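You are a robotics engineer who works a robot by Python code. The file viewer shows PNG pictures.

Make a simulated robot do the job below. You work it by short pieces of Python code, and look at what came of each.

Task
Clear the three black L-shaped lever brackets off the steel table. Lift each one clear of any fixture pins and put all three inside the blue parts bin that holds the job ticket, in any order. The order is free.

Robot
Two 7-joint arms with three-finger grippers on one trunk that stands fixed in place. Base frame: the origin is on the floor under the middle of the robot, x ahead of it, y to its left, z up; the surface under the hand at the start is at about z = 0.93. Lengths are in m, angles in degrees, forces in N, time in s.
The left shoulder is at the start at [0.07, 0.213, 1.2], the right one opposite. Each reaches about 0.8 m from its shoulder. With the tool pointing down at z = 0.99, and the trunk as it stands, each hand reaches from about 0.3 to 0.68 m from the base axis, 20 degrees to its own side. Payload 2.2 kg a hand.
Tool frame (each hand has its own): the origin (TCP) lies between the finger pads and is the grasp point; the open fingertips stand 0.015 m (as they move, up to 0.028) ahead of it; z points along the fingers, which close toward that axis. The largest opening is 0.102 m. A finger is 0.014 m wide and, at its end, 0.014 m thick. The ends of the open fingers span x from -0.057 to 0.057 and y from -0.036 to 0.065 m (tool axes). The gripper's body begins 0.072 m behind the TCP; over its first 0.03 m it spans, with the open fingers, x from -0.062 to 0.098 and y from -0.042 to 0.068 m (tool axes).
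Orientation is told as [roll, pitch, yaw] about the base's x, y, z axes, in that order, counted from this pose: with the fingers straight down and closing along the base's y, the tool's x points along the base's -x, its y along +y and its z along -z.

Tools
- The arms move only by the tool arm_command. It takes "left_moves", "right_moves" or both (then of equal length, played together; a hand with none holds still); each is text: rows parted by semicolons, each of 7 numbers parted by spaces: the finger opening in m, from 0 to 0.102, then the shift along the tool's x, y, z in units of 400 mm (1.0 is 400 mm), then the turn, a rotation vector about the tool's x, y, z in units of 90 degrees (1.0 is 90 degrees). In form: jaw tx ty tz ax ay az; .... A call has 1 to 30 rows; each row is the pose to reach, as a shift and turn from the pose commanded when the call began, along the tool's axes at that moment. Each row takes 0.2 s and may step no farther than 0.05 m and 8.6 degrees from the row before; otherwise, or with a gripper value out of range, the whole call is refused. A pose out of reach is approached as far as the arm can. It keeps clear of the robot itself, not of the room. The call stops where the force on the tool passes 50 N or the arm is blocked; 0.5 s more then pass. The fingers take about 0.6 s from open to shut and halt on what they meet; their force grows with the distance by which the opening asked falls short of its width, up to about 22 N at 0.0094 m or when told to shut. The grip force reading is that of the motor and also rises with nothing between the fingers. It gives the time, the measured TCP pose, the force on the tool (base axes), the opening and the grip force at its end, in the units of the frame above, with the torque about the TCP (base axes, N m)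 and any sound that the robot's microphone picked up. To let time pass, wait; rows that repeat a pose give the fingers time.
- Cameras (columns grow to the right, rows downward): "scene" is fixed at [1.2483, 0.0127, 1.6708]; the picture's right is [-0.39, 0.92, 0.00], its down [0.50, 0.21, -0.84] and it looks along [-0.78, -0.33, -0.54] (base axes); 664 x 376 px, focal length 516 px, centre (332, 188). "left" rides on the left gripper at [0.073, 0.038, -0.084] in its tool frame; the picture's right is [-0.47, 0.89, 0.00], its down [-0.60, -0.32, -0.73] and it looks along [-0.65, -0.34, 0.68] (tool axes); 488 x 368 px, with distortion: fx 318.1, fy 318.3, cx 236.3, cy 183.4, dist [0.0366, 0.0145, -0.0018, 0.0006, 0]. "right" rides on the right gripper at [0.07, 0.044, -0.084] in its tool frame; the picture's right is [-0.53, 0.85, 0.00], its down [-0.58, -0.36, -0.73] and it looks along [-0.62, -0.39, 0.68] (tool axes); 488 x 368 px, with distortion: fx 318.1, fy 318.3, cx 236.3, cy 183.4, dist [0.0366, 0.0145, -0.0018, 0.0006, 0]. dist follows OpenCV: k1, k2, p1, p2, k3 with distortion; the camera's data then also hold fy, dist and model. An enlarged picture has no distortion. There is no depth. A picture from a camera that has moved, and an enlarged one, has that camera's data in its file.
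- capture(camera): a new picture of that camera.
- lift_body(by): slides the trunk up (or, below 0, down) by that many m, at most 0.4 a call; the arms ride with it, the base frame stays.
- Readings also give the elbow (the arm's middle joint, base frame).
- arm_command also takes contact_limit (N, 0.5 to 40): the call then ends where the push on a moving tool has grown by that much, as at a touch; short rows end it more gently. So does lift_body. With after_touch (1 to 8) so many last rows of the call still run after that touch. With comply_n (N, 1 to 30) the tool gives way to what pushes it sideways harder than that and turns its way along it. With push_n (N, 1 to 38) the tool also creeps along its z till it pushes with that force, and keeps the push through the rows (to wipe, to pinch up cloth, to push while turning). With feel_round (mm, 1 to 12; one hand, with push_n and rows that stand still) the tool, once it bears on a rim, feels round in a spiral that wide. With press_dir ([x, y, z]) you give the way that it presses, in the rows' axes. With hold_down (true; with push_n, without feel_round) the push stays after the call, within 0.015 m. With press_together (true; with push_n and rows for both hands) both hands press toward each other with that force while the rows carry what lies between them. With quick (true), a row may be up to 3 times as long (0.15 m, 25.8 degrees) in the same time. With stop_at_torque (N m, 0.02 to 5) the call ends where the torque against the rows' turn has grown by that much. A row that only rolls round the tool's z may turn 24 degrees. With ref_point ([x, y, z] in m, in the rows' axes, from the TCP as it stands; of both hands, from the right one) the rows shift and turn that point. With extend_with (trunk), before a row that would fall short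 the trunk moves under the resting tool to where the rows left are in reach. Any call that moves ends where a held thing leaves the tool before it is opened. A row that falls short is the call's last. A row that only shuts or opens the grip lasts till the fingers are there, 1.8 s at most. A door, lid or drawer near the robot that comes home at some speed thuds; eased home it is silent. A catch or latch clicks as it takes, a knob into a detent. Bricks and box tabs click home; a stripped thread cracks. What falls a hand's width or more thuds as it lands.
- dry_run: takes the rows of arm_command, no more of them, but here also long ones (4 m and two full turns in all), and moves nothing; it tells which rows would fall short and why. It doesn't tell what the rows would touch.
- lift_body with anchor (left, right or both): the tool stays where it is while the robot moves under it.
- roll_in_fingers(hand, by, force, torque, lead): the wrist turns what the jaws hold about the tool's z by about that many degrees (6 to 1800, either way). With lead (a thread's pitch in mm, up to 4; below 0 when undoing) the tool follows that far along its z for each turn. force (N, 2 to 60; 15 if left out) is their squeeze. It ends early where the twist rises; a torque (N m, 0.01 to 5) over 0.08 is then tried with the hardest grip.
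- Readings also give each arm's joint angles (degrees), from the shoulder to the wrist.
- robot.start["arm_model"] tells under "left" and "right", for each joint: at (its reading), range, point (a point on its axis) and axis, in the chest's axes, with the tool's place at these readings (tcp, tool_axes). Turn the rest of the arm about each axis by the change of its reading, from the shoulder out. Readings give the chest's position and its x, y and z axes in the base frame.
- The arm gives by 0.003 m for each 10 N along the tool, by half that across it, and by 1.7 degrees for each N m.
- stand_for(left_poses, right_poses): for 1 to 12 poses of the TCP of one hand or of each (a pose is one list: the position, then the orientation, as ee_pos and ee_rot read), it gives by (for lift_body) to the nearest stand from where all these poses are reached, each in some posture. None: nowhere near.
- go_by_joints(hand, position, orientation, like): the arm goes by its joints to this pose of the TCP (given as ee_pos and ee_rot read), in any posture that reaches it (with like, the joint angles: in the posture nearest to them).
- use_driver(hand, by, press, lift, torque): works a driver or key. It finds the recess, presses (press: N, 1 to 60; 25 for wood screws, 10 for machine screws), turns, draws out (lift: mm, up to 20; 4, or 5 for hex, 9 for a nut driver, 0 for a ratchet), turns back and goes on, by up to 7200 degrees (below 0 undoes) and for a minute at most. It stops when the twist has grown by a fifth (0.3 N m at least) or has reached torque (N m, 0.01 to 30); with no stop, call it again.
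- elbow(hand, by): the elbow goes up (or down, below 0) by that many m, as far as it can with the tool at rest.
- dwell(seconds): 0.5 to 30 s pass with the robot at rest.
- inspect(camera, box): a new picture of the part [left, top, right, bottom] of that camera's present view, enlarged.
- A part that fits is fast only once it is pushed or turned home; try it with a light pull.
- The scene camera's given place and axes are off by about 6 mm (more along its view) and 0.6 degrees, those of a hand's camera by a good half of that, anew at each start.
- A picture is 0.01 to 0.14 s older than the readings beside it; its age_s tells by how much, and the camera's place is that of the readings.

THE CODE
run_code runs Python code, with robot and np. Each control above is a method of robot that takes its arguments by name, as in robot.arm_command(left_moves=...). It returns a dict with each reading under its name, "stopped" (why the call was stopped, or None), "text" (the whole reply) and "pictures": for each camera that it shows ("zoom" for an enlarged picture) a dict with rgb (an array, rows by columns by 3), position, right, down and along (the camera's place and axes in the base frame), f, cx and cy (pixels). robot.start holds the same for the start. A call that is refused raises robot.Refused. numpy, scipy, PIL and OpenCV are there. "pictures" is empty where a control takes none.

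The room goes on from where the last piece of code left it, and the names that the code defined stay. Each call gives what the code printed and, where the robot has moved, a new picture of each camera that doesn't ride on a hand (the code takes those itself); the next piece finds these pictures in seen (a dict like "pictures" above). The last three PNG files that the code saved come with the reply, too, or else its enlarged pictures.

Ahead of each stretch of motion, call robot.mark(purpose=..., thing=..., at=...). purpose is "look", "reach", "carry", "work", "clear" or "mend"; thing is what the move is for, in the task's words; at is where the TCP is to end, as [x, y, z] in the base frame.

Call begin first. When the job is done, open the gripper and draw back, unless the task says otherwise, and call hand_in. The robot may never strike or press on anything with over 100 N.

Request:
begin()

```text
The code runs in /workdir/runs/start0.
clock: 0.0
left_ee_pos: [0.4127, -0.0343, 1.3396]
left_ee_rot: [-0.2, 0.0, 0.1]
left_contact_force: [-0.1, -0.3, 0.6]
left_moment: [0.02, -0.02, 0.02]
left_grip_width: 0.0999
left_grasp_force: 0.0
left_joint angles: [137.0, -3.1, -92.2, 49.3, -48.8, 115.2, -118.9]
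left_elbow: [0.2757, 0.1664, 1.4189]
right_ee_pos: [0.3891, -0.4315, 1.3623]
right_ee_rot: [0.0, 0.0, 0.0]
right_contact_force: [0.0, -0.3, -0.6]
right_moment: [-0.01, -0.01, -0.02]
right_grip_width: 0.0996
right_grasp_force: 0.0
right_joint angles: [-12.7, 144.4, 18.7, 55.7, 137.7, -115.2, -7.2]
right_elbow: [0.1503, -0.3812, 1.4405]
trunk travel left (down, up): [-0.737, 0.203]
chest position: [0.0005, 0.0001, 1.2003]
chest axes: [[1.0, -0.0002, 0.0], [0.0002, 1.0, 0.0], [0.0, 0.0, 1.0]]
at 0 s; pictures: scene
```

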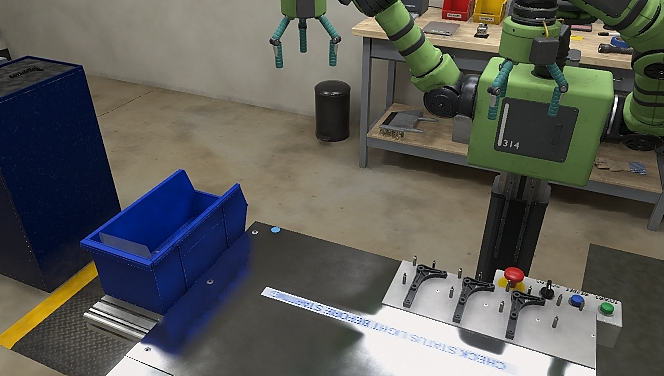

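```python
from PIL import Image
import json
print({k:v for k,v in robot.start.items() if k not in ('pictures',)})
def save(p,name,scale=1):
    im=Image.fromarray(p['rgb'].astype('uint8'))
    if scale!=1: im=im.resize((int(im.width*scale),int(im.height*scale)),Image.LANCZOS)
    im.save(name)
r=robot.inspect(camera='scene',box=[370,240,630,376])
z1=r['pictures']['zoom'];print({k:v for k,v in z1.items() if k!='rgb'}, z1['rgb'].shape)
save(z1,'z1.png')
l0=robot.capture(camera='left')['pictures']['left'];save(l0,'l0.png',2)
r0=robot.capture(camera='right')['pictures']['right'];save(r0,'r0.png',2)
print({k:v for k,v in l0.items() if k!='rgb'})
print({k:v for k,v in r0.items() if k!='rgb'})
```

```text
{'stopped': None, 'text': 'clock: 0.0\nleft_ee_pos: [0.4127, -0.0343, 1.3396]\nleft_ee_rot: [-0.2, 0.0, 0.1]\nleft_contact_force: [-0.1, -0.3, 0.6]\nleft_moment: [0.02, -0.02, 0.02]\nleft_grip_width: 0.0999\nleft_grasp_force: 0.0\nleft_joint angles: [137.0, -3.1, -92.2, 49.3, -48.8, 115.2, -118.9]\nleft_elbow: [0.2757, 0.1664, 1.4189]\nright_ee_pos: [0.3891, -0.4315, 1.3623]\nright_ee_rot: [0.0, 0.0, 0.0]\nright_contact_force: [0.0, -0.3, -0.6]\nright_moment: [-0.01, -0.01, -0.02]\nright_grip_width: 0.0996\nright_grasp_force: 0.0\nright_joint angles: [-12.7, 144.4, 18.7, 55.7, 137.7, -115.2, -7.2]\nright_elbow: [0.1503, -0.3812, 1.4405]\ntrunk travel left (down, up): [-0.737, 0.203]\nchest position: [0.0005, 0.0001, 1.2003]\nchest axes: [[1.0, -0.0002, 0.0], [0.0002, 1.0, 0.0], [0.0, 0.0, 1.0]]', 'clock': 0.0, 'left_ee_pos': [0.4127, -0.0343, 1.3396], 'left_ee_rot': [-0.2, 0.0, 0.1], 'left_contact_force': [-0.1, -0.3, 0.6], 'left_moment': [0.02, -0.02, 0.02], 'left_grip_width': 0.0999, 'left_grasp_force': 0.0, 'left_joint angles': [137.0, -3.1, -92.2, 49.3, -48.8, 115.2, -118.9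], 'left_elbow': [0.2757, 0.1664, 1.4189], 'right_ee_pos': [0.3891, -0.4315, 1.3623], 'right_ee_rot': [0.0, 0.0, 0.0], 'right_contact_force': [0.0, -0.3, -0.6], 'right_moment': [-0.01, -0.01, -0.02], 'right_grip_width': 0.0996, 'right_grasp_force': 0.0, 'right_joint angles': [-12.7, 144.4, 18.7, 55.7, 137.7, -115.2, -7.2], 'right_elbow': [0.1503, -0.3812, 1.4405], 'trunk travel left (down, up)': [-0.737, 0.203], 'chest position': [0.0005, 0.0001, 1.2003], 'chest axes': [[1.0, -0.0002, 0.0], [0.0002, 1.0, 0.0], [0.0, 0.0, 1.0]], 'arm_model': {'left': {'at': [136.97, -3.08, -92.19, 49.31, -48.8, 115.16, -118.85], 'range': [[-66.0, 170.0], [-23.0, 147.0], [-147.0, 147.0], [2.0, 144.0], [-164.0, 164.0], [-115.0, 115.0], [-172.0, 172.0]], 'point': [[0.07, 0.1462, 0.0], [0.07, 0.2133, 0.0], [0.1317, 0.2084, 0.066], [0.2753, 0.1684, 0.2183], [0.3293, 0.1154, 0.2734], [0.4121, -0.0345, 0.3541], [0.4122, -0.0345, 0.2991]], 'axis': [[0.0, -1.0, 0.0], [-0.731, 0.0, 0.6824], [-0.6814, 0.0537, -0.73], [0.7319, 0.0381, -0.6804], [-0.4376, 0.7916, -0.4264], [0.8751, 0.4839, 0.0003], [-0.0009, 0.001, 1.0]], 'slides': [False, False, False, False, False, False, False], 'tcp': [0.4123, -0.0347, 0.1406], 'tool_axes': [[-1.0, -0.0015, -0.0009], [-0.0015, 1.0, -0.001], [0.0009, -0.001, -1.0]]}, 'right': {'at': [-12.74, 144.39, 18.71, 55.65, 137.73, -115.16, -7.17], 'range': [[-66.0, 170.0], [-23.0, 147.0], [-147.0, 147.0], [2.0, 144.0], [-164.0, 164.0], [-115.0, 115.0], [-172.0, 172.0]], 'point': [[0.07, -0.1462, 0.0], [0.07, -0.2133, 0.0], [0.0862, -0.266, 0.0717], [0.1518, -0.3814, 0.2384], [0.2204, -0.4095, 0.2955], [0.3904, -0.431, 0.3761], [0.3904, -0.431, 0.3211]], 'axis': [[0.0, -1.0, 0.0], [-0.9754, 0.0, 0.2205], [0.1793, -0.5823, 0.793], [-0.1913, 0.77, 0.6087], [0.8979, -0.1132, 0.4255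], [-0.1251, -0.9921, 0.0], [0.0003, 0.0, -1.0]], 'slides': [False, False, False, False, False, False, False], 'tcp': [0.3904, -0.431, 0.1626], 'tool_axes': [[-1.0, 0.0002, -0.0003], [0.0002, 1.0, 0.0], [0.0003, 0.0, -1.0]]}}}
{'position': array([1.2483, 0.0127, 1.6708]), 'right': array([-0.3911,  0.9203,  0.    ]), 'down': array([ 0.4963,  0.2109, -0.8422]), 'along': array([-0.7751, -0.3294, -0.5392]), 'f': 1319.1, 'cx': -97.0, 'cy': -104.1, 'age_s': 0.022} (376, 664, 3)
{'position': array([0.3377, 0.0029, 1.4259]), 'right': array([0.4647, 0.8855, 0.0014]), 'down': array([ 0.6028, -0.3175,  0.732 ]), 'along': array([ 0.6485, -0.3393, -0.6813]), 'f': 318.1, 'cx': 236.3, 'cy': 183.4, 'fy': 318.3, 'dist': array([ 0.0366,  0.0145, -0.0018,  0.0006,  0.    ]), 'model': 'radial', 'age_s': 0.048}
{'position': array([ 0.3204, -0.3861,  1.4465]), 'right': array([5.340e-01, 8.455e-01, 1.000e-04]), 'down': array([ 0.5762, -0.3641,  0.7317]), 'along': array([ 0.6187, -0.3906, -0.6816]), 'f': 318.1, 'cx': 236.3, 'cy': 183.4, 'fy': 318.3, 'dist': array([ 0.0366,  0.0145, -0.0018,  0.0006,  0.    ]), 'model': 'radial', 'age_s': 0.04}
at 0 s; pictures: z1.png, l0.png, r0.png
```

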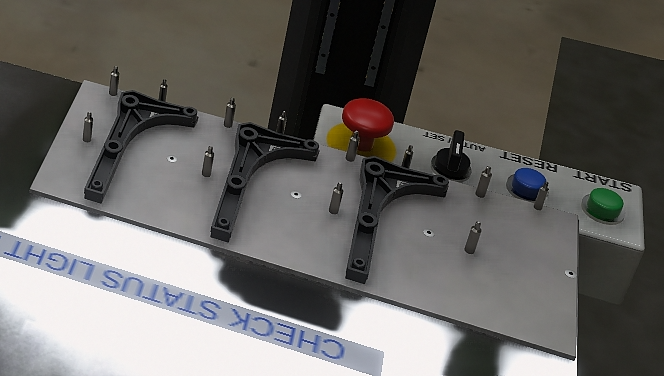

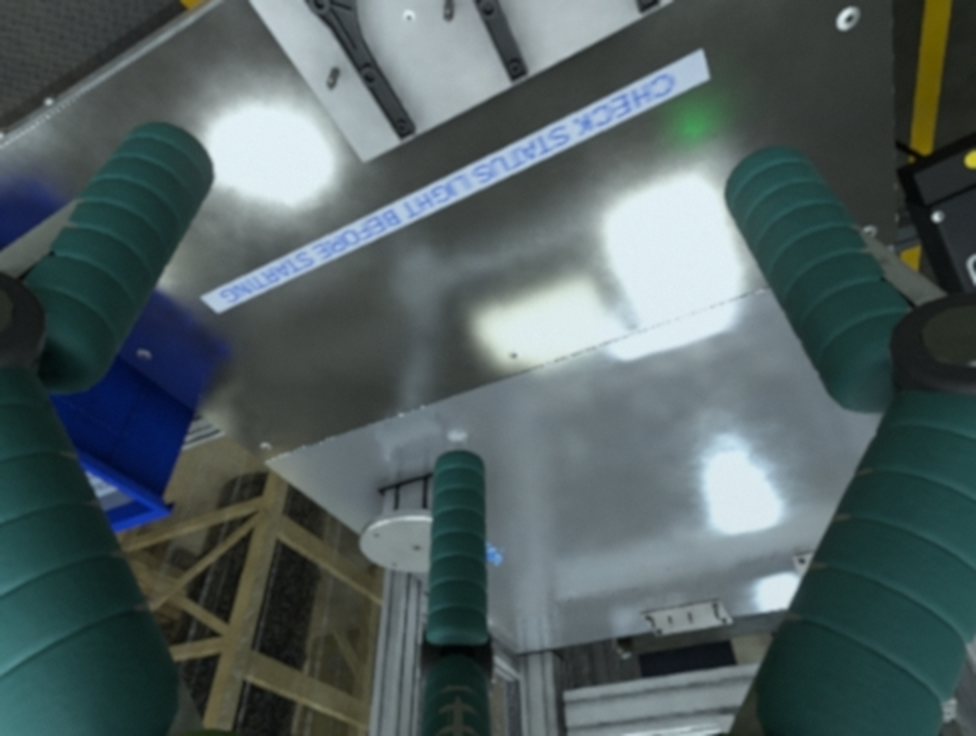

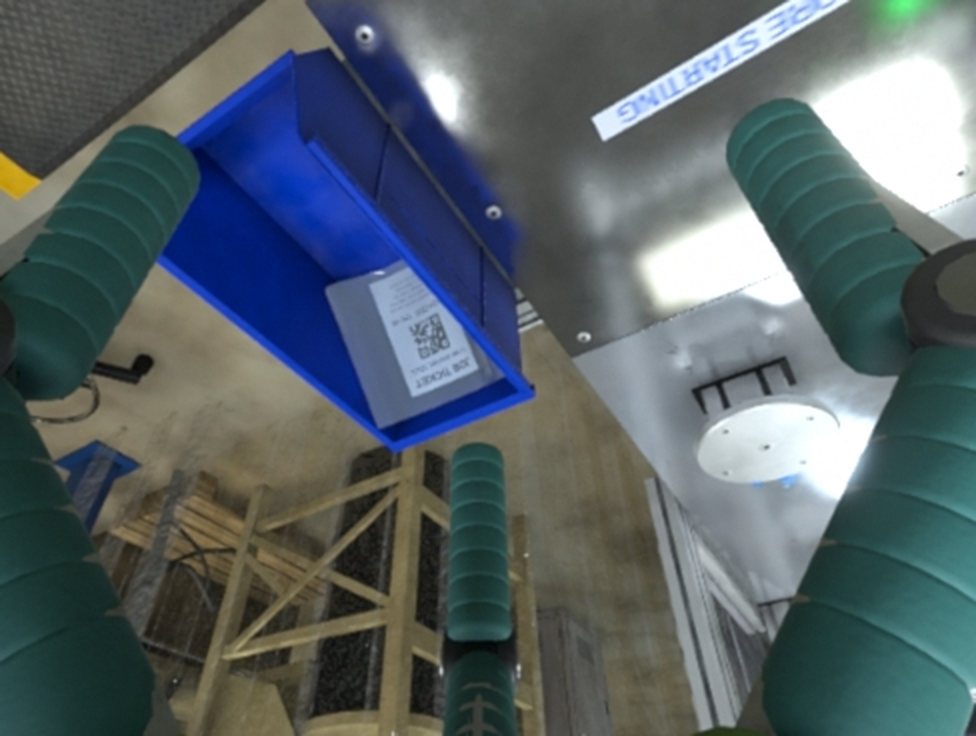

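```python
Z={}
for name,box in dict(a=[385,250,495,312],b=[435,262,545,324],c=[485,278,595,340]).items():
    p=robot.inspect(camera='scene',box=box)['pictures']['zoom'];Z[name]=p
    save(p,f'z{name}.png',2)
    print({k:v for k,v in p.items() if k!='rgb'})
```

```text
{'position': array([1.2483, 0.0127, 1.6708]), 'right': array([-0.3911,  0.9203,  0.    ]), 'down': array([ 0.4963,  0.2109, -0.8422]), 'along': array([-0.7751, -0.3294, -0.5392]), 'f': 3117.9, 'cx': -319.9, 'cy': -373.4, 'age_s': 0.022}
{'position': array([1.2483, 0.0127, 1.6708]), 'right': array([-0.3911,  0.9203,  0.    ]), 'down': array([ 0.4963,  0.2109, -0.8422]), 'along': array([-0.7751, -0.3294, -0.5392]), 'f': 3117.9, 'cx': -621.7, 'cy': -445.8, 'age_s': 0.022}
{'position': array([1.2483, 0.0127, 1.6708]), 'right': array([-0.3911,  0.9203,  0.    ]), 'down': array([ 0.4963,  0.2109, -0.8422]), 'along': array([-0.7751, -0.3294, -0.5392]), 'f': 3117.9, 'cx': -923.6, 'cy': -542.4, 'age_s': 0.022}
at 0 s; pictures: za.png, zb.png, zc.png
```

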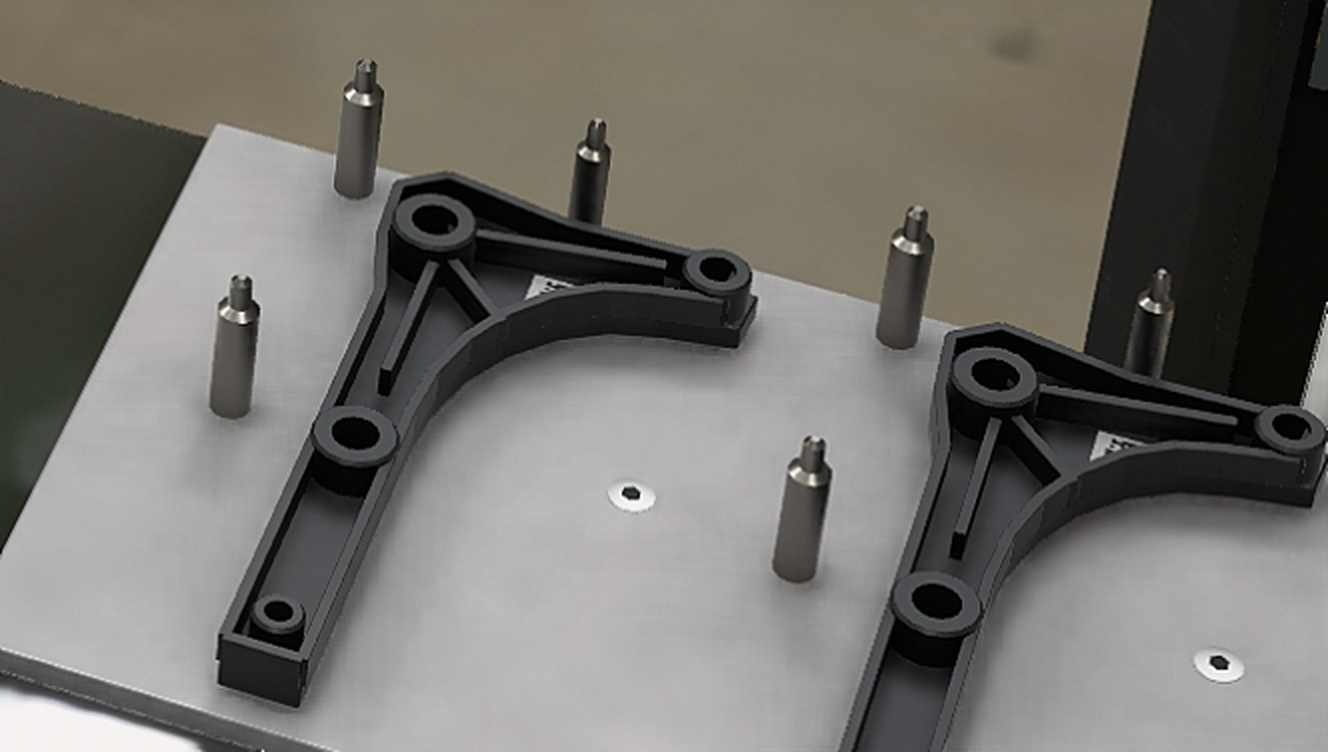

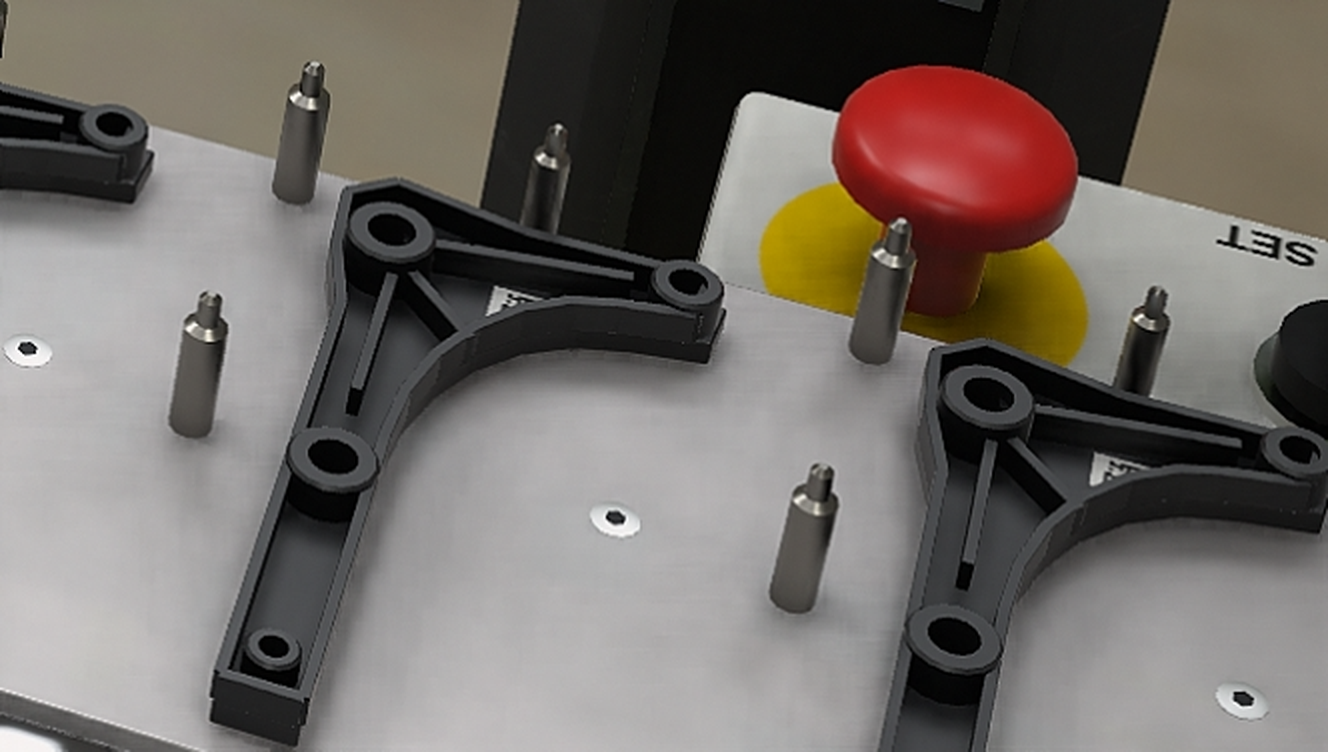

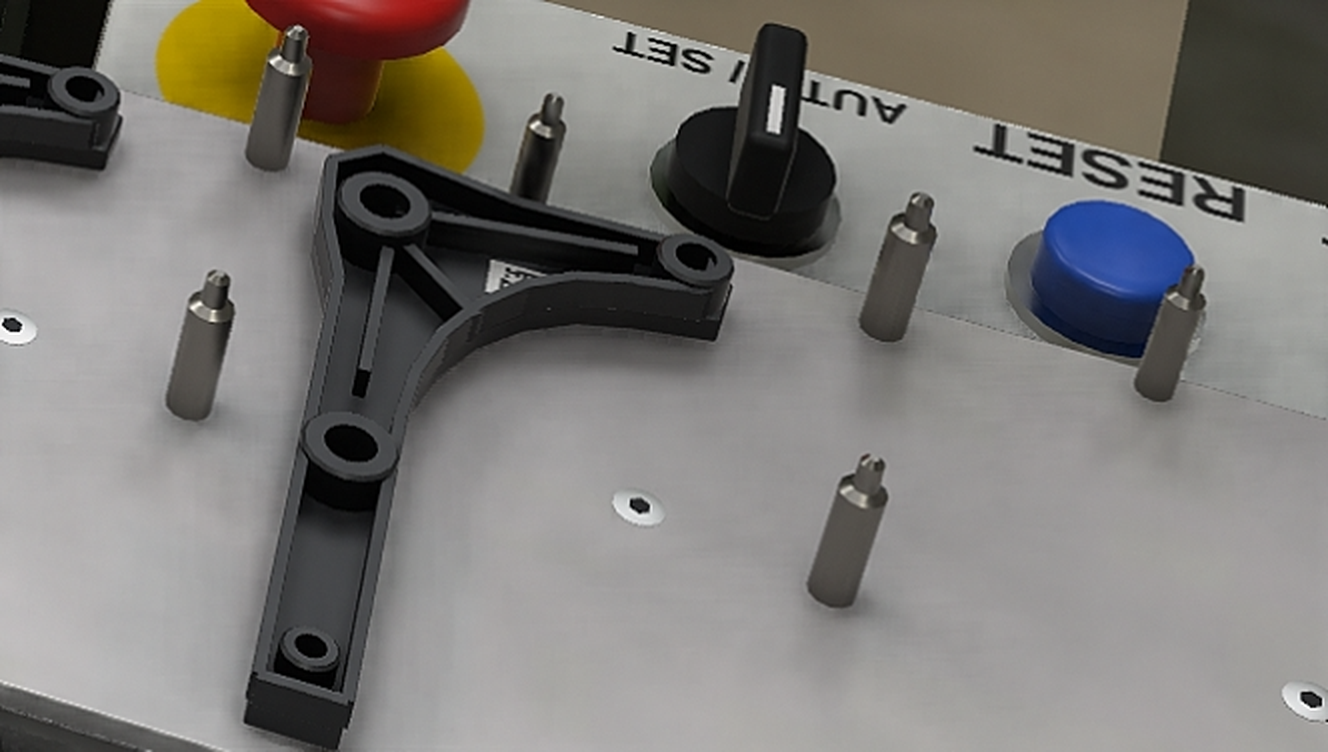

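```python
for name,cam,box in [('l1','left',[115,0,275,120]),('l2','left',[230,0,390,120]),('r1','right',[60,0,340,235])]:
    p=robot.inspect(camera=cam,box=box)['pictures']['zoom'];Z[name]=p
    save(p,f'z{name}.png',2)
    print({k:v for k,v in p.items() if k!='rgb'},p['rgb'].shape)
```

```text
{'position': array([0.3377, 0.0029, 1.4259]), 'right': array([0.4647, 0.8855, 0.0014]), 'down': array([ 0.6028, -0.3175,  0.732 ]), 'along': array([ 0.6485, -0.3393, -0.6813]), 'f': 976.6, 'cx': 369.5, 'cy': 559.1, 'age_s': 0.048} (372, 488, 3)
{'position': array([0.3377, 0.0029, 1.4259]), 'right': array([0.4647, 0.8855, 0.0014]), 'down': array([ 0.6028, -0.3175,  0.732 ]), 'along': array([ 0.6485, -0.3393, -0.6813]), 'f': 981.6, 'cx': 19.4, 'cy': 560.6, 'age_s': 0.048} (372, 488, 3)
{'position': array([ 0.3204, -0.3861,  1.4465]), 'right': array([5.340e-01, 8.455e-01, 1.000e-04]), 'down': array([ 0.5762, -0.3641,  0.7317]), 'along': array([ 0.6187, -0.3906, -0.6816]), 'f': 511.1, 'cx': 301.0, 'cy': 289.5, 'age_s': 0.04} (372, 488, 3)
at 0 s; pictures: zl1.png, zl2.png, zr1.png
```

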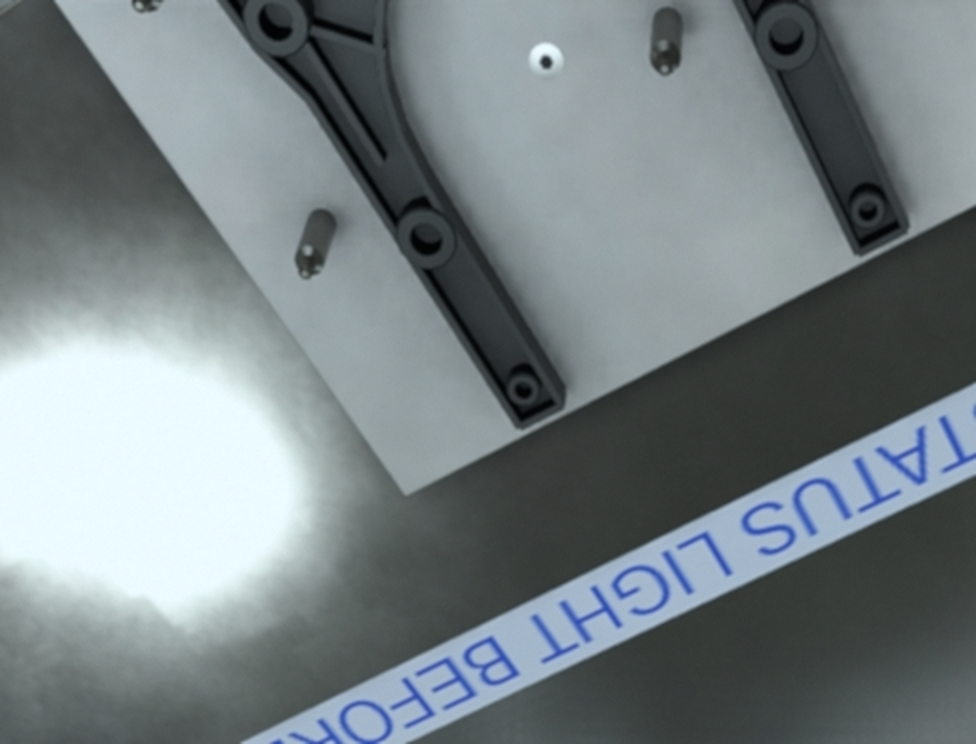

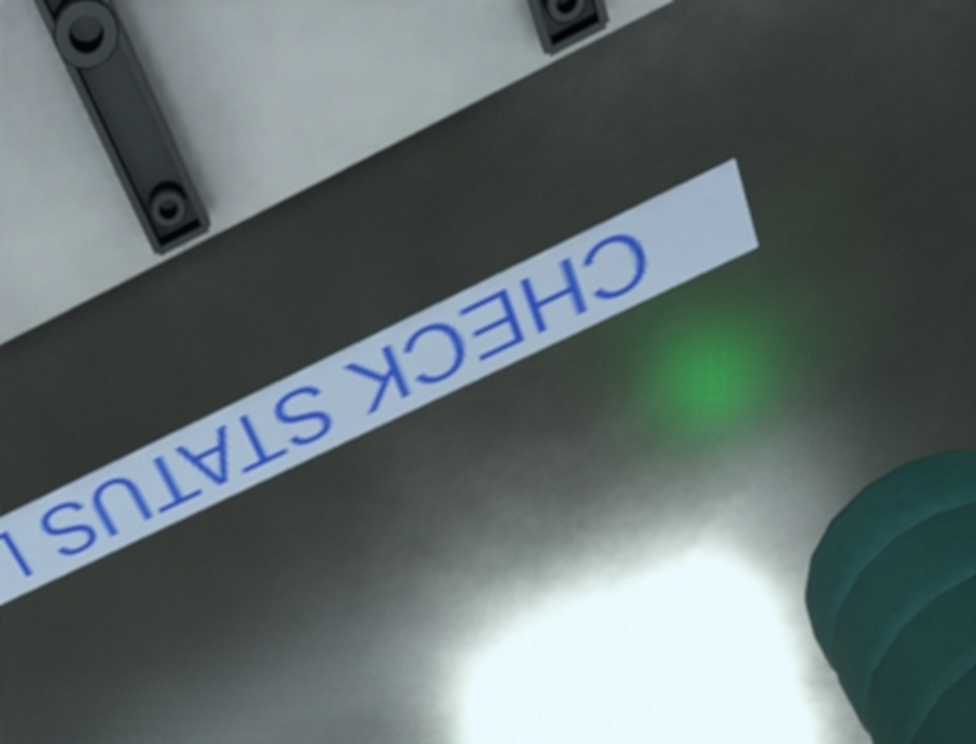

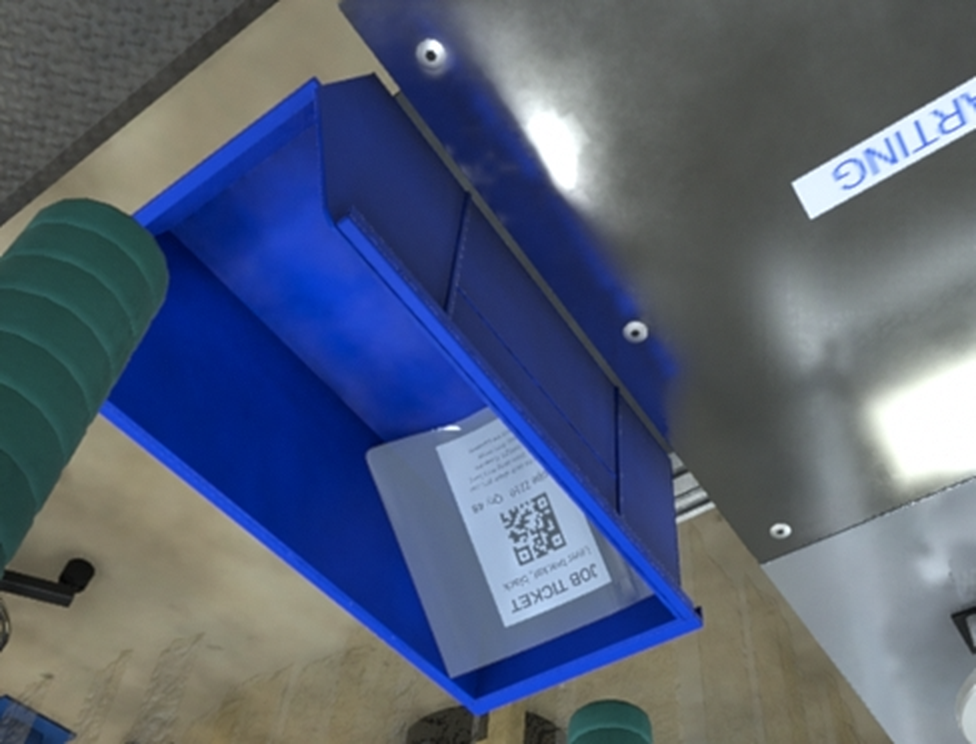

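```python
for name,cam,box in [('bin','scene',[40,160,330,330]),('tab','scene',[100,210,400,376]),('hands','scene',[240,0,600,200])]:
    p=robot.inspect(camera=cam,box=box)['pictures']['zoom'];Z[name]=p
    save(p,f'z{name}.png',2)
    print({k:v for k,v in p.items() if k!='rgb'},p['rgb'].shape)
```

```text
{'position': array([1.2483, 0.0127, 1.6708]), 'right': array([-0.3911,  0.9203,  0.    ]), 'down': array([ 0.4963,  0.2109, -0.8422]), 'along': array([-0.7751, -0.3294, -0.5392]), 'f': 1142.4, 'cx': 657.1, 'cy': 61.9, 'age_s': 0.022} (376, 664, 3)
{'position': array([1.2483, 0.0127, 1.6708]), 'right': array([-0.3911,  0.9203,  0.    ]), 'down': array([ 0.4963,  0.2109, -0.8422]), 'along': array([-0.7751, -0.3294, -0.5392]), 'f': 1143.2, 'cx': 513.5, 'cy': -40.1, 'age_s': 0.022} (376, 664, 3)
{'position': array([1.2483, 0.0127, 1.6708]), 'right': array([-0.3911,  0.9203,  0.    ]), 'down': array([ 0.4963,  0.2109, -0.8422]), 'along': array([-0.7751, -0.3294, -0.5392]), 'f': 952.7, 'cx': 169.7, 'cy': 346.8, 'age_s': 0.022} (376, 664, 3)
at 0 s; pictures: zbin.png, ztab.png, zhands.png
```

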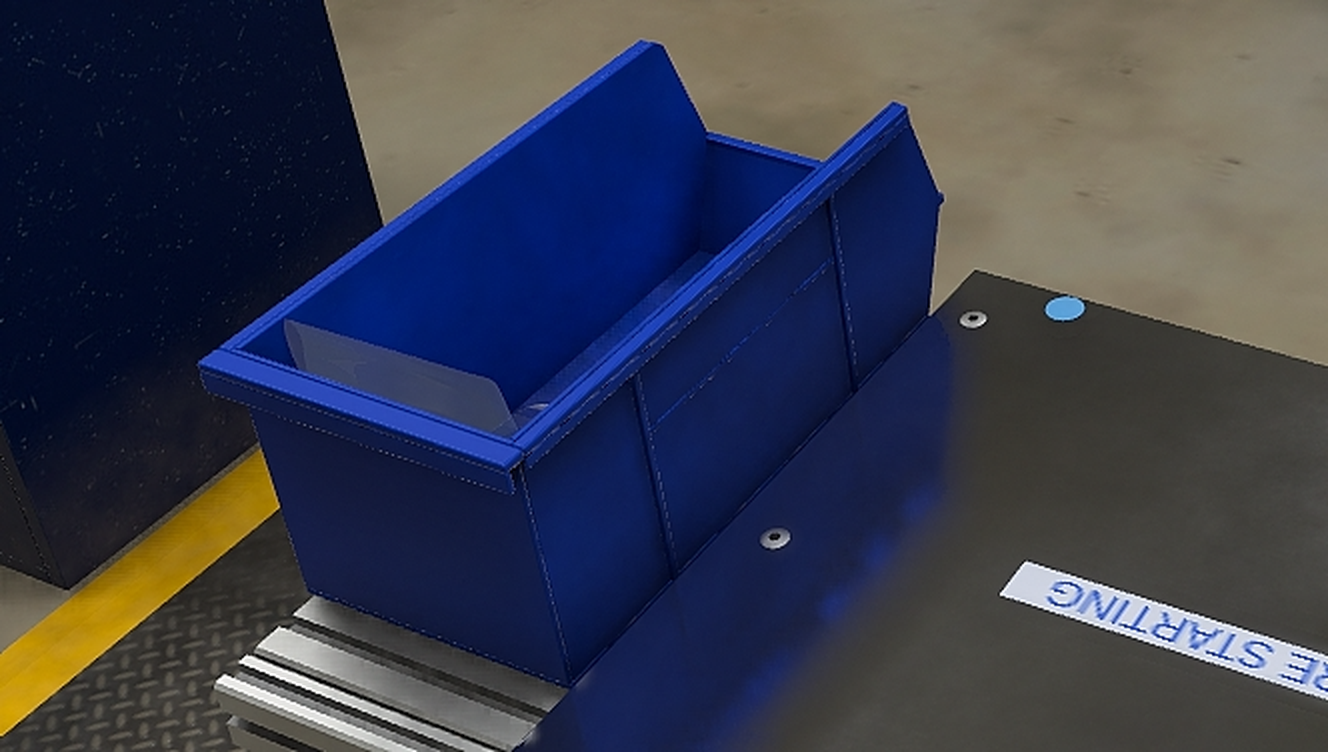

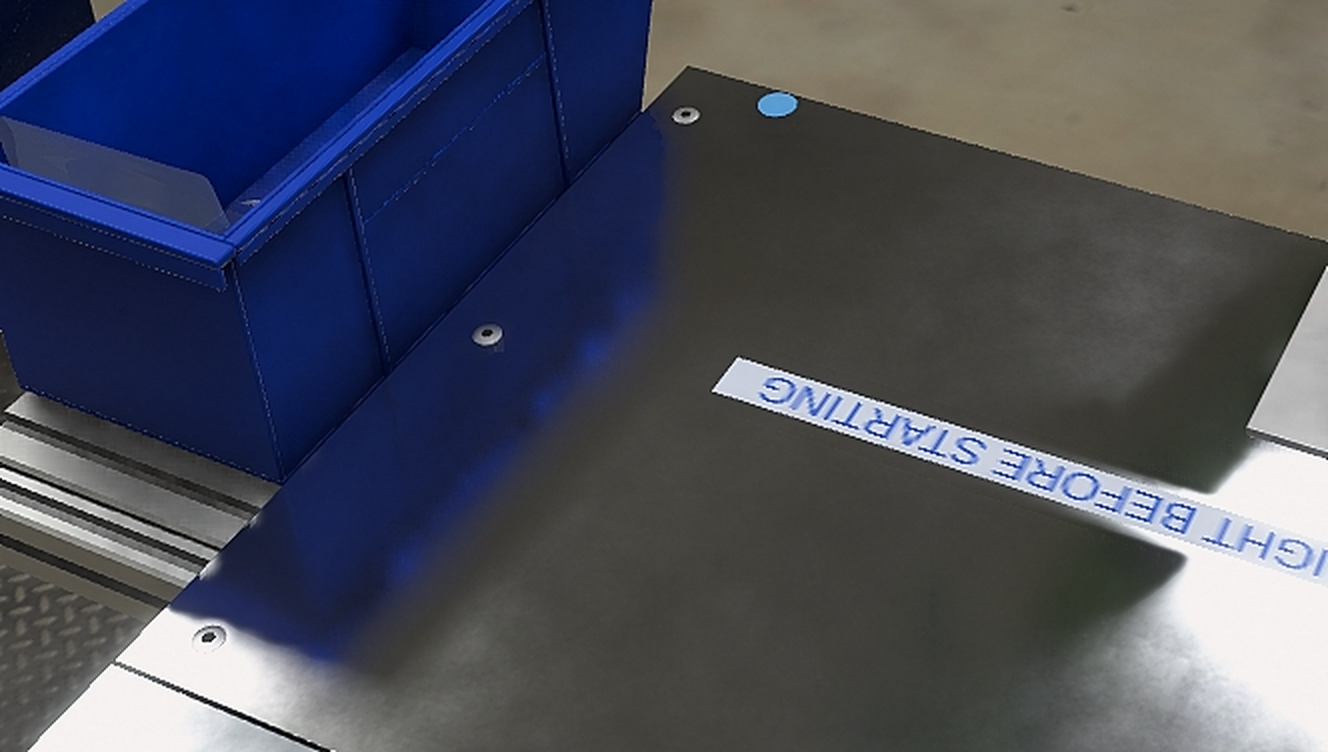

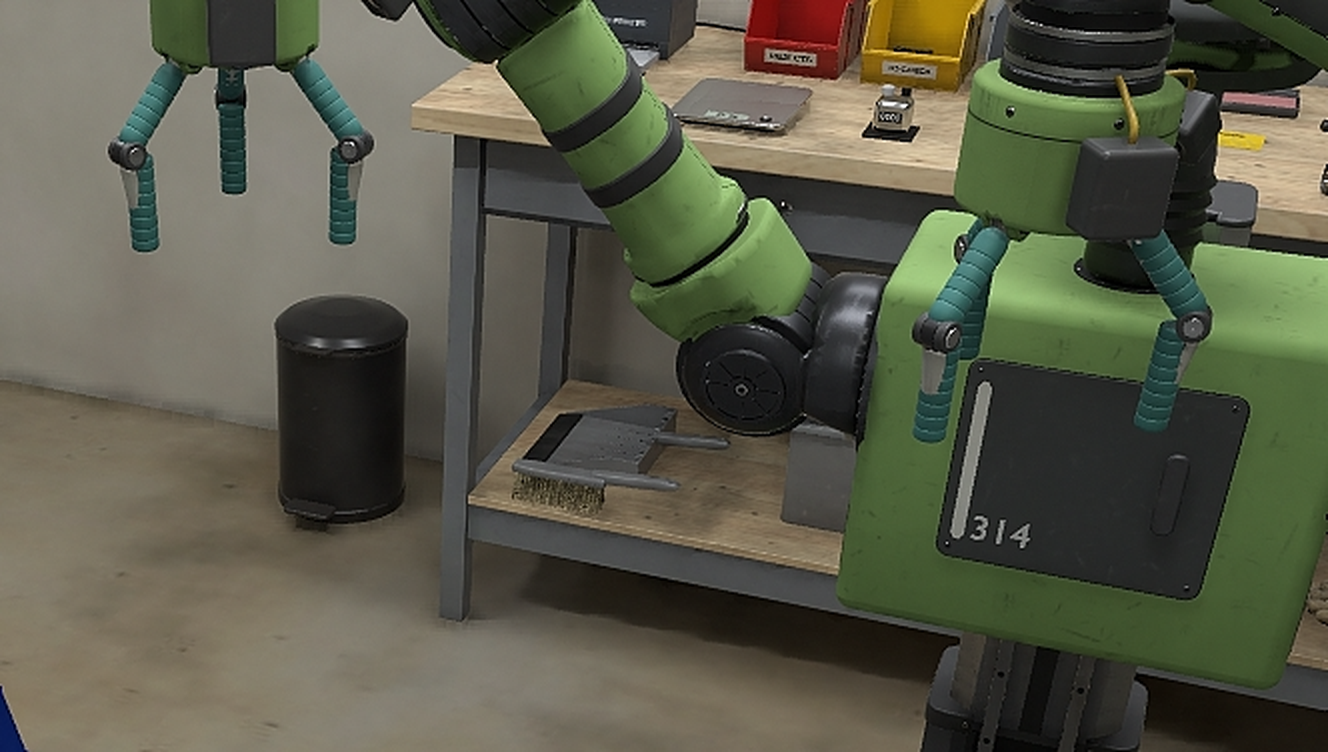

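```python
import cv2
from scipy.spatial.transform import Rotation as Rot
def ray(p,u,v,s=2):
    u=u/s;v=v/s
    if 'dist' in p and p['dist'] is not None:
        K=np.array([[p['f'],0,p['cx']],[0,p.get('fy',p['f']),p['cy']],[0,0,1]])
        x,y=cv2.undistortPoints(np.array([[[u,v]]],float),K,np.array(p['dist'],float))[0,0]
    else:
        x=(u-p['cx'])/p['f'];y=(v-p['cy'])/p['f']
    d=np.array(p['right'])*x+np.array(p['down'])*y+np.array(p['along'])
    return np.array(p['position']),d/np.linalg.norm(d)
def onz(p,u,v,z,s=2):
    o,d=ray(p,u,v,s);return o+d*(z-o[2])/d[2]
def tri(*rays):
    A=np.zeros((3,3));b=np.zeros(3)
    for o,d in rays:
        M=np.eye(3)-np.outer(d,d);A+=M;b+=M@o
    x=np.linalg.solve(A,b)
    return x,[round(1000*np.linalg.norm(np.cross(x-o,d)),1) for o,d in rays]
def proj(p,X,s=2):
    X=np.atleast_2d(X)-np.array(p['position'])
    c=np.stack([X@p['right'],X@p['down'],X@p['along']],1)
    if 'dist' in p and p['dist'] is not None:
        K=np.array([[p['f'],0,p['cx']],[0,p.get('fy',p['f']),p['cy']],[0,0,1]])
        uv=cv2.projectPoints(c,np.zeros(3),np.zeros(3),K,np.array(p['dist'],float))[0][:,0]
    else:
        uv=c[:,:2]/c[:,2:]*p['f']+[p['cx'],p['cy']]
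    return uv*s
np.set_printoptions(precision=4,suppress=True)
M={
'a_big':[('a',434,217),('l1',276,20)],
'a_mid':[('a',355,433),('l1',426,238)],
'a_small':[('a',279,611),('l1',522,389)],
'b_mid':[('b',332,456),('l1',786,36)],
'b_small':[('b',272,648),('l1',868,209)],
'c_small':[('c',310,646),('l2',565,5)],
'screw1':[('a',631,493),('l1',546,61)],
'pin1top':[('a',241,279),('l1',306,272)],
'pin2top':[('a',814,439),('l1',665,68)],
'platecorner':[('tab',1248,428),('l1',407,495)],
'tape1':[('tab',738,357),('r1',792,183)],
'tape2':[('tab',712,392),('r1',811,219)],
'scrA':[('tab',685,115),('r1',431,54)],
'scrB':[('tab',487,333),('r1',635,332)],
'scrC':[('tab',209,636),('r1',780,531)],
'bin_far_near':[('bin',524,448),('r1',700,624)],
'bin_far_out':[('bin',215,349),('r1',477,713)],
'bin_front_top_near':[('bin',899,104),('r1',345,220)],
'bin_lip_near':[('bin',942,197),('r1',316,78)],
'ticket_top_out':[('bin',286,320),('r1',449,677)],
}
P={}
for k,v in M.items():
    x,e=tri(*[ray(Z[n],u,w) for n,u,w in v]);P[k]=x;print(k,x,e)
print(tri(ray(Z['r1'],792,183),ray(l0,201,297)))
print(tri(ray(Z['r1'],811,219),ray(l0,217,313)))
print(tri(ray(Z['r1'],635,332),ray(l0,144,354)))
print(tri(ray(Z['r1'],780,531),ray(l0,265,446)))
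```

```text
a_big [ 0.4241 -0.146   0.9544] [np.float64(10.5), np.float64(10.5)]
a_mid [ 0.4793 -0.1445  0.9523] [np.float64(10.4), np.float64(10.4)]
a_small [ 0.5225 -0.1451  0.9509] [np.float64(10.3), np.float64(10.3)]
b_mid [ 0.4804 -0.0489  0.95  ] [np.float64(10.3), np.float64(10.3)]
b_small [ 0.5239 -0.0492  0.9484] [np.float64(10.0), np.float64(10.0)]
c_small [0.5257 0.0472 0.9471] [np.float64(10.0), np.float64(10.0)]
screw1 [ 0.4626 -0.1013  0.9394] [np.float64(10.6), np.float64(10.6)]
pin1top [ 0.4679 -0.1683  0.9688] [np.float64(10.2), np.float64(10.2)]
pin2top [ 0.4688 -0.0729  0.9669] [np.float64(10.4), np.float64(10.4)]
platecorner [ 0.5374 -0.1923  0.9405] [np.float64(10.1), np.float64(10.1)]
tape1 [ 0.5813 -0.4266  0.9294] [np.float64(9.5), np.float64(9.5)]
tape2 [ 0.6054 -0.4266  0.9289] [np.float64(9.4), np.float64(9.4)]
scrA [ 0.4305 -0.5436  0.9306] [np.float64(10.7), np.float64(10.7)]
scrB [ 0.6135 -0.5418  0.932 ] [np.float64(9.3), np.float64(9.3)]
scrC [ 0.8068 -0.5411  0.9325] [np.float64(7.5), np.float64(7.5)]
bin_far_near [ 0.7216 -0.5676  1.065 ] [np.float64(9.0), np.float64(9.0)]
bin_far_out [ 0.7221 -0.7279  1.0666] [np.float64(7.1), np.float64(7.1)]
bin_front_top_near [ 0.4326 -0.5708  1.0614] [np.float64(9.5), np.float64(9.5)]
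bin_lip_near [ 0.4002 -0.5748  0.9827] [np.float64(10.8), np.float64(10.8)]
ticket_top_out [ 0.6886 -0.7235  1.0607] [np.float64(8.1), np.float64(8.1)]
(array([ 0.5848, -0.4352,  0.9347]), [np.float64(1.8), np.float64(1.8)])
(array([ 0.6071, -0.4347,  0.937 ]), [np.float64(1.7), np.float64(1.7)])
(array([ 0.6175, -0.5502,  0.9354]), [np.float64(1.2), np.float64(1.2)])
(array([ 0.809 , -0.5473,  0.9374]), [np.float64(1.3), np.float64(1.3)])
at 0 s; pictures: none, as the robot has not moved
```

```python
from PIL import ImageDraw
R0=np.diag([-1.,1,-1])
def Rtool(rpy): return Rot.from_euler('xyz',rpy,degrees=True).as_matrix()@R0
def fingers(pos,rpy,w,tipz=0.015):
    r=w/2+0.007
    return np.array([np.array(pos)+Rtool(rpy)@np.array([r*np.cos(a),r*np.sin(a),tipz]) for a in np.radians([90,-30,210])])
S=robot.start
def overlay(p,pts,name,s=2,col='red'):
    im=Image.fromarray(p['rgb'].astype('uint8'));im=im.resize((im.width*s,im.height*s),Image.LANCZOS)
    d=ImageDraw.Draw(im)
    for u,v in proj(p,pts,s): d.ellipse([u-2,v-2,u+2,v+2],fill=col)
    im.save(name)
for name,box,h in [('fr',[250,10,360,72],'right'),('fl',[470,62,580,124],'left')]:
    p=robot.inspect(camera='scene',box=box)['pictures']['zoom'];Z[name]=p
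    F=fingers(S[h+'_ee_pos'],S[h+'_ee_rot'],S[h+'_grip_width'])
    ring=np.concatenate([f+0.007*np.array([[np.cos(a),np.sin(a),0] for a in np.linspace(0,2*np.pi,12,endpoint=False)]) for f in F]+[F])
    overlay(p,ring,f'z{name}.png');print(F,proj(p,F))
```

```text
[[ 0.3891 -0.3747  1.3473]
 [ 0.3399 -0.4599  1.3473]
 [ 0.4383 -0.4599  1.3473]] [[857.9984 632.4256]
 [509.6683 474.0489]
 [220.9667 658.4288]]
[[ 0.4126  0.0226  1.3244]
 [ 0.3634 -0.0629  1.3247]
 [ 0.4621 -0.0627  1.3247]] [[854.1476 615.8135]
 [255.2561 386.0164]
 [142.4773 652.2044]]
at 0 s; pictures: zfr.png, zfl.png
```

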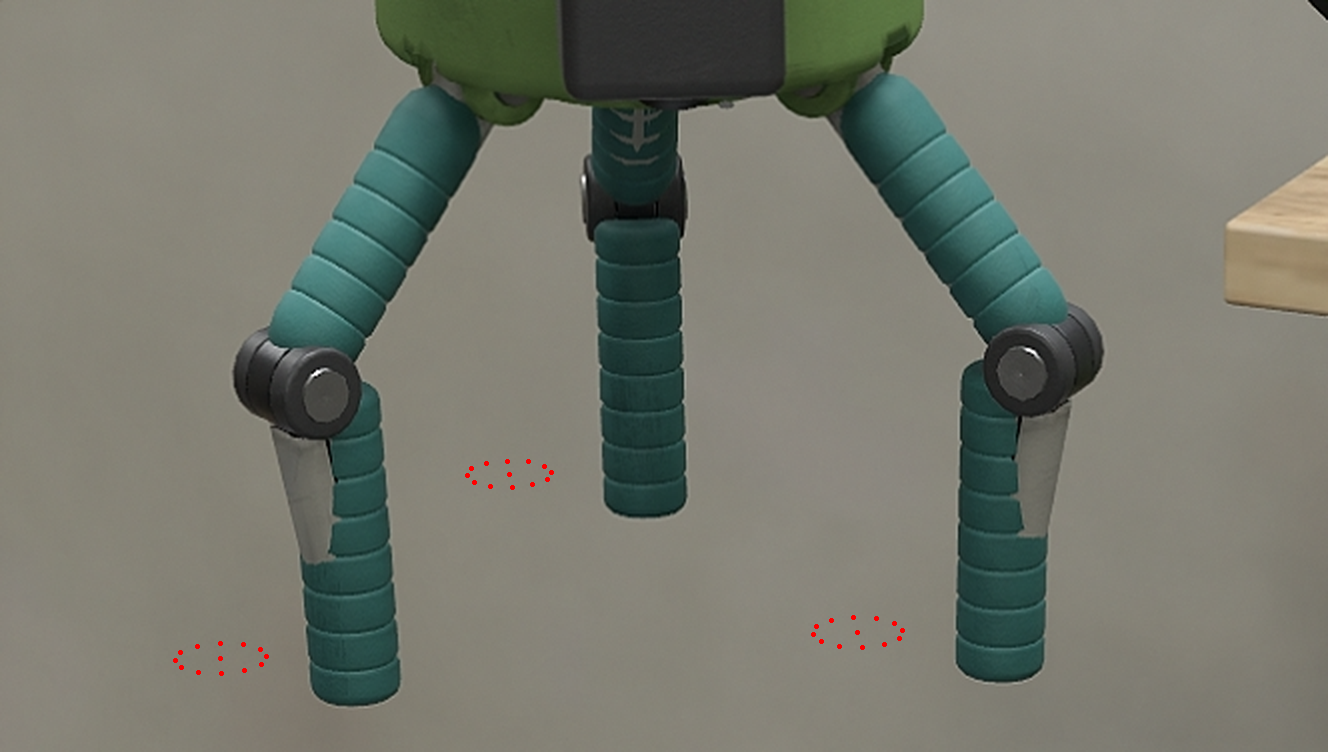

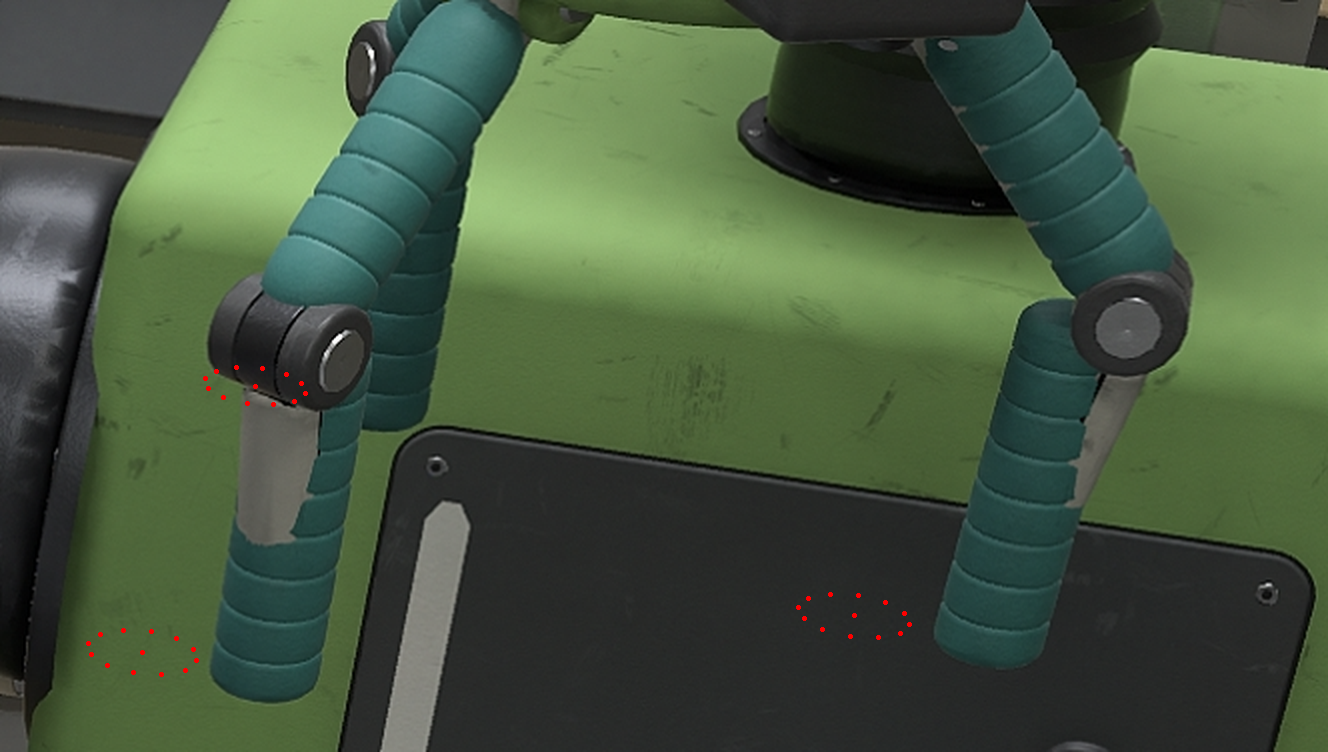

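```python
from scipy.optimize import least_squares
Z['l0']=l0;Z['r0']=r0
def camof(n): return 'left' if n in('l0','l1','l2') else ('right' if n[0]=='r' else 'scene')
def corr(p,c):
    q=dict(p);B=np.stack([p['right'],p['down'],p['along']],1)
    U,_,Vt=np.linalg.svd(B);B=U@Vt
    B2=B@Rot.from_rotvec(c[3:]).as_matrix()
    q['position']=np.array(p['position'])+B@c[:3];q['right'],q['down'],q['along']=B2.T
    return q
M['tape1'].append(('l0',201,297));M['tape2'].append(('l0',217,313));M['scrB'].append(('l0',144,354));M['scrC'].append(('l0',265,446))
FR=fingers(S['right_ee_pos'],S['right_ee_rot'],S['right_grip_width']);FL=fingers(S['left_ee_pos'],S['left_ee_rot'],S['left_grip_width'])
known=[('fr',1000,668,FR[0]),('fr',646,504,FR[1]),('fr',356,692,FR[2]),('fl',988,648,FL[0]),('fl',378,414,FL[1]),('fl',265,682,FL[2])]
groups=[['tape1','tape2'],['scrA','scrB','scrC'],['a_mid','b_mid'],['a_small','b_small','c_small'],['pin1top','pin2top']]
cams=['scene','left','right']
def bundle():
    keys=list(M)
    def res(x):
        C={c:x[6*i:6*i+6] for i,c in enumerate(cams)};X=dict(zip(keys,x[18:].reshape(-1,3)))
        r=[]
        for c in cams:
            k=1 if c=='scene' else .6
            r+=list(C[c][:3]/(0.006*k))+list(C[c][3:]/np.radians(0.6*k))
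        Q={n:corr(Z[n],C[camof(n)]) for n in Z}
        for k in keys:
            for n,u,v in M[k]:
                sig=2*Q[n]['f']/(516 if camof(n)=='scene' else 318)*(0.4 if not k.startswith(('bin','tick')) else 2.5)
                r+=list((proj(Q[n],X[k])[0]-[u,v])/sig)
        for n,u,v,F in known: r+=list((proj(Q[n],F)[0]-[u,v])/8)
        for g in groups:
            for k in g[1:]: r.append((X[k][2]-X[g[0]][2])/0.0003)
        return np.array(r)
    x0=np.concatenate([np.zeros(18)]+[tri(*[ray(Z[n],u,w) for n,u,w in M[k]])[0] for k in keys])
    s=least_squares(res,x0,x_scale=0.01)
    C={c:s.x[6*i:6*i+6] for i,c in enumerate(cams)};X=dict(zip(keys,s.x[18:].reshape(-1,3)))
    print('cost',s.cost,len(s.fun))
    for c in cams: print(c,C[c][:3]*1000,np.degrees(C[c][3:]))
    for k in keys: print(k,X[k])
    return C,X
C,X=bundle()
Q={n:corr(Z[n],C[camof(n)]) for n in Z}
for n,F in (('l0',FL),('r0',FR)):
    ring=np.concatenate([f+0.007*np.array([[np.cos(a),np.sin(a),0] for a in np.linspace(0,2*np.pi,12,endpoint=False)]) for f in F]+[F])
    overlay(Q[n],ring,f'o{n}.png')
```

```text
cost 6.95169672679921 125
scene [-4.7237  1.6942 -5.8891] [ 0.2916 -0.8701 -0.2443]
left [ 1.1383 -1.9977 -1.0858] [ 0.0745  0.0816 -0.1098]
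right [0.4251 1.3205 1.2801] [-0.0385 -0.0908  0.0649]
a_big [ 0.4231 -0.1567  0.9479]
a_mid [ 0.4792 -0.1547  0.9461]
a_small [ 0.523  -0.1548  0.9448]
b_mid [ 0.4793 -0.0573  0.9461]
b_small [ 0.5232 -0.0572  0.9448]
c_small [0.5239 0.0399 0.9448]
screw1 [ 0.4618 -0.1108  0.9341]
pin1top [ 0.4679 -0.1791  0.9624]
pin2top [ 0.4679 -0.0817  0.9624]
platecorner [ 0.5386 -0.2028  0.9337]
tape1 [ 0.5874 -0.4367  0.93  ]
tape2 [ 0.6112 -0.4369  0.93  ]
scrA [ 0.4362 -0.5559  0.9303]
scrB [ 0.6208 -0.5532  0.9303]
scrC [ 0.8158 -0.5515  0.9303]
bin_far_near [ 0.7313 -0.5786  1.0636]
bin_far_out [ 0.7337 -0.7429  1.0638]
bin_front_top_near [ 0.4386 -0.584   1.0592]
bin_lip_near [ 0.4057 -0.5882  0.9811]
ticket_top_out [ 0.6996 -0.7388  1.0577]
at 0 s; pictures: ol0.png, or0.png
```

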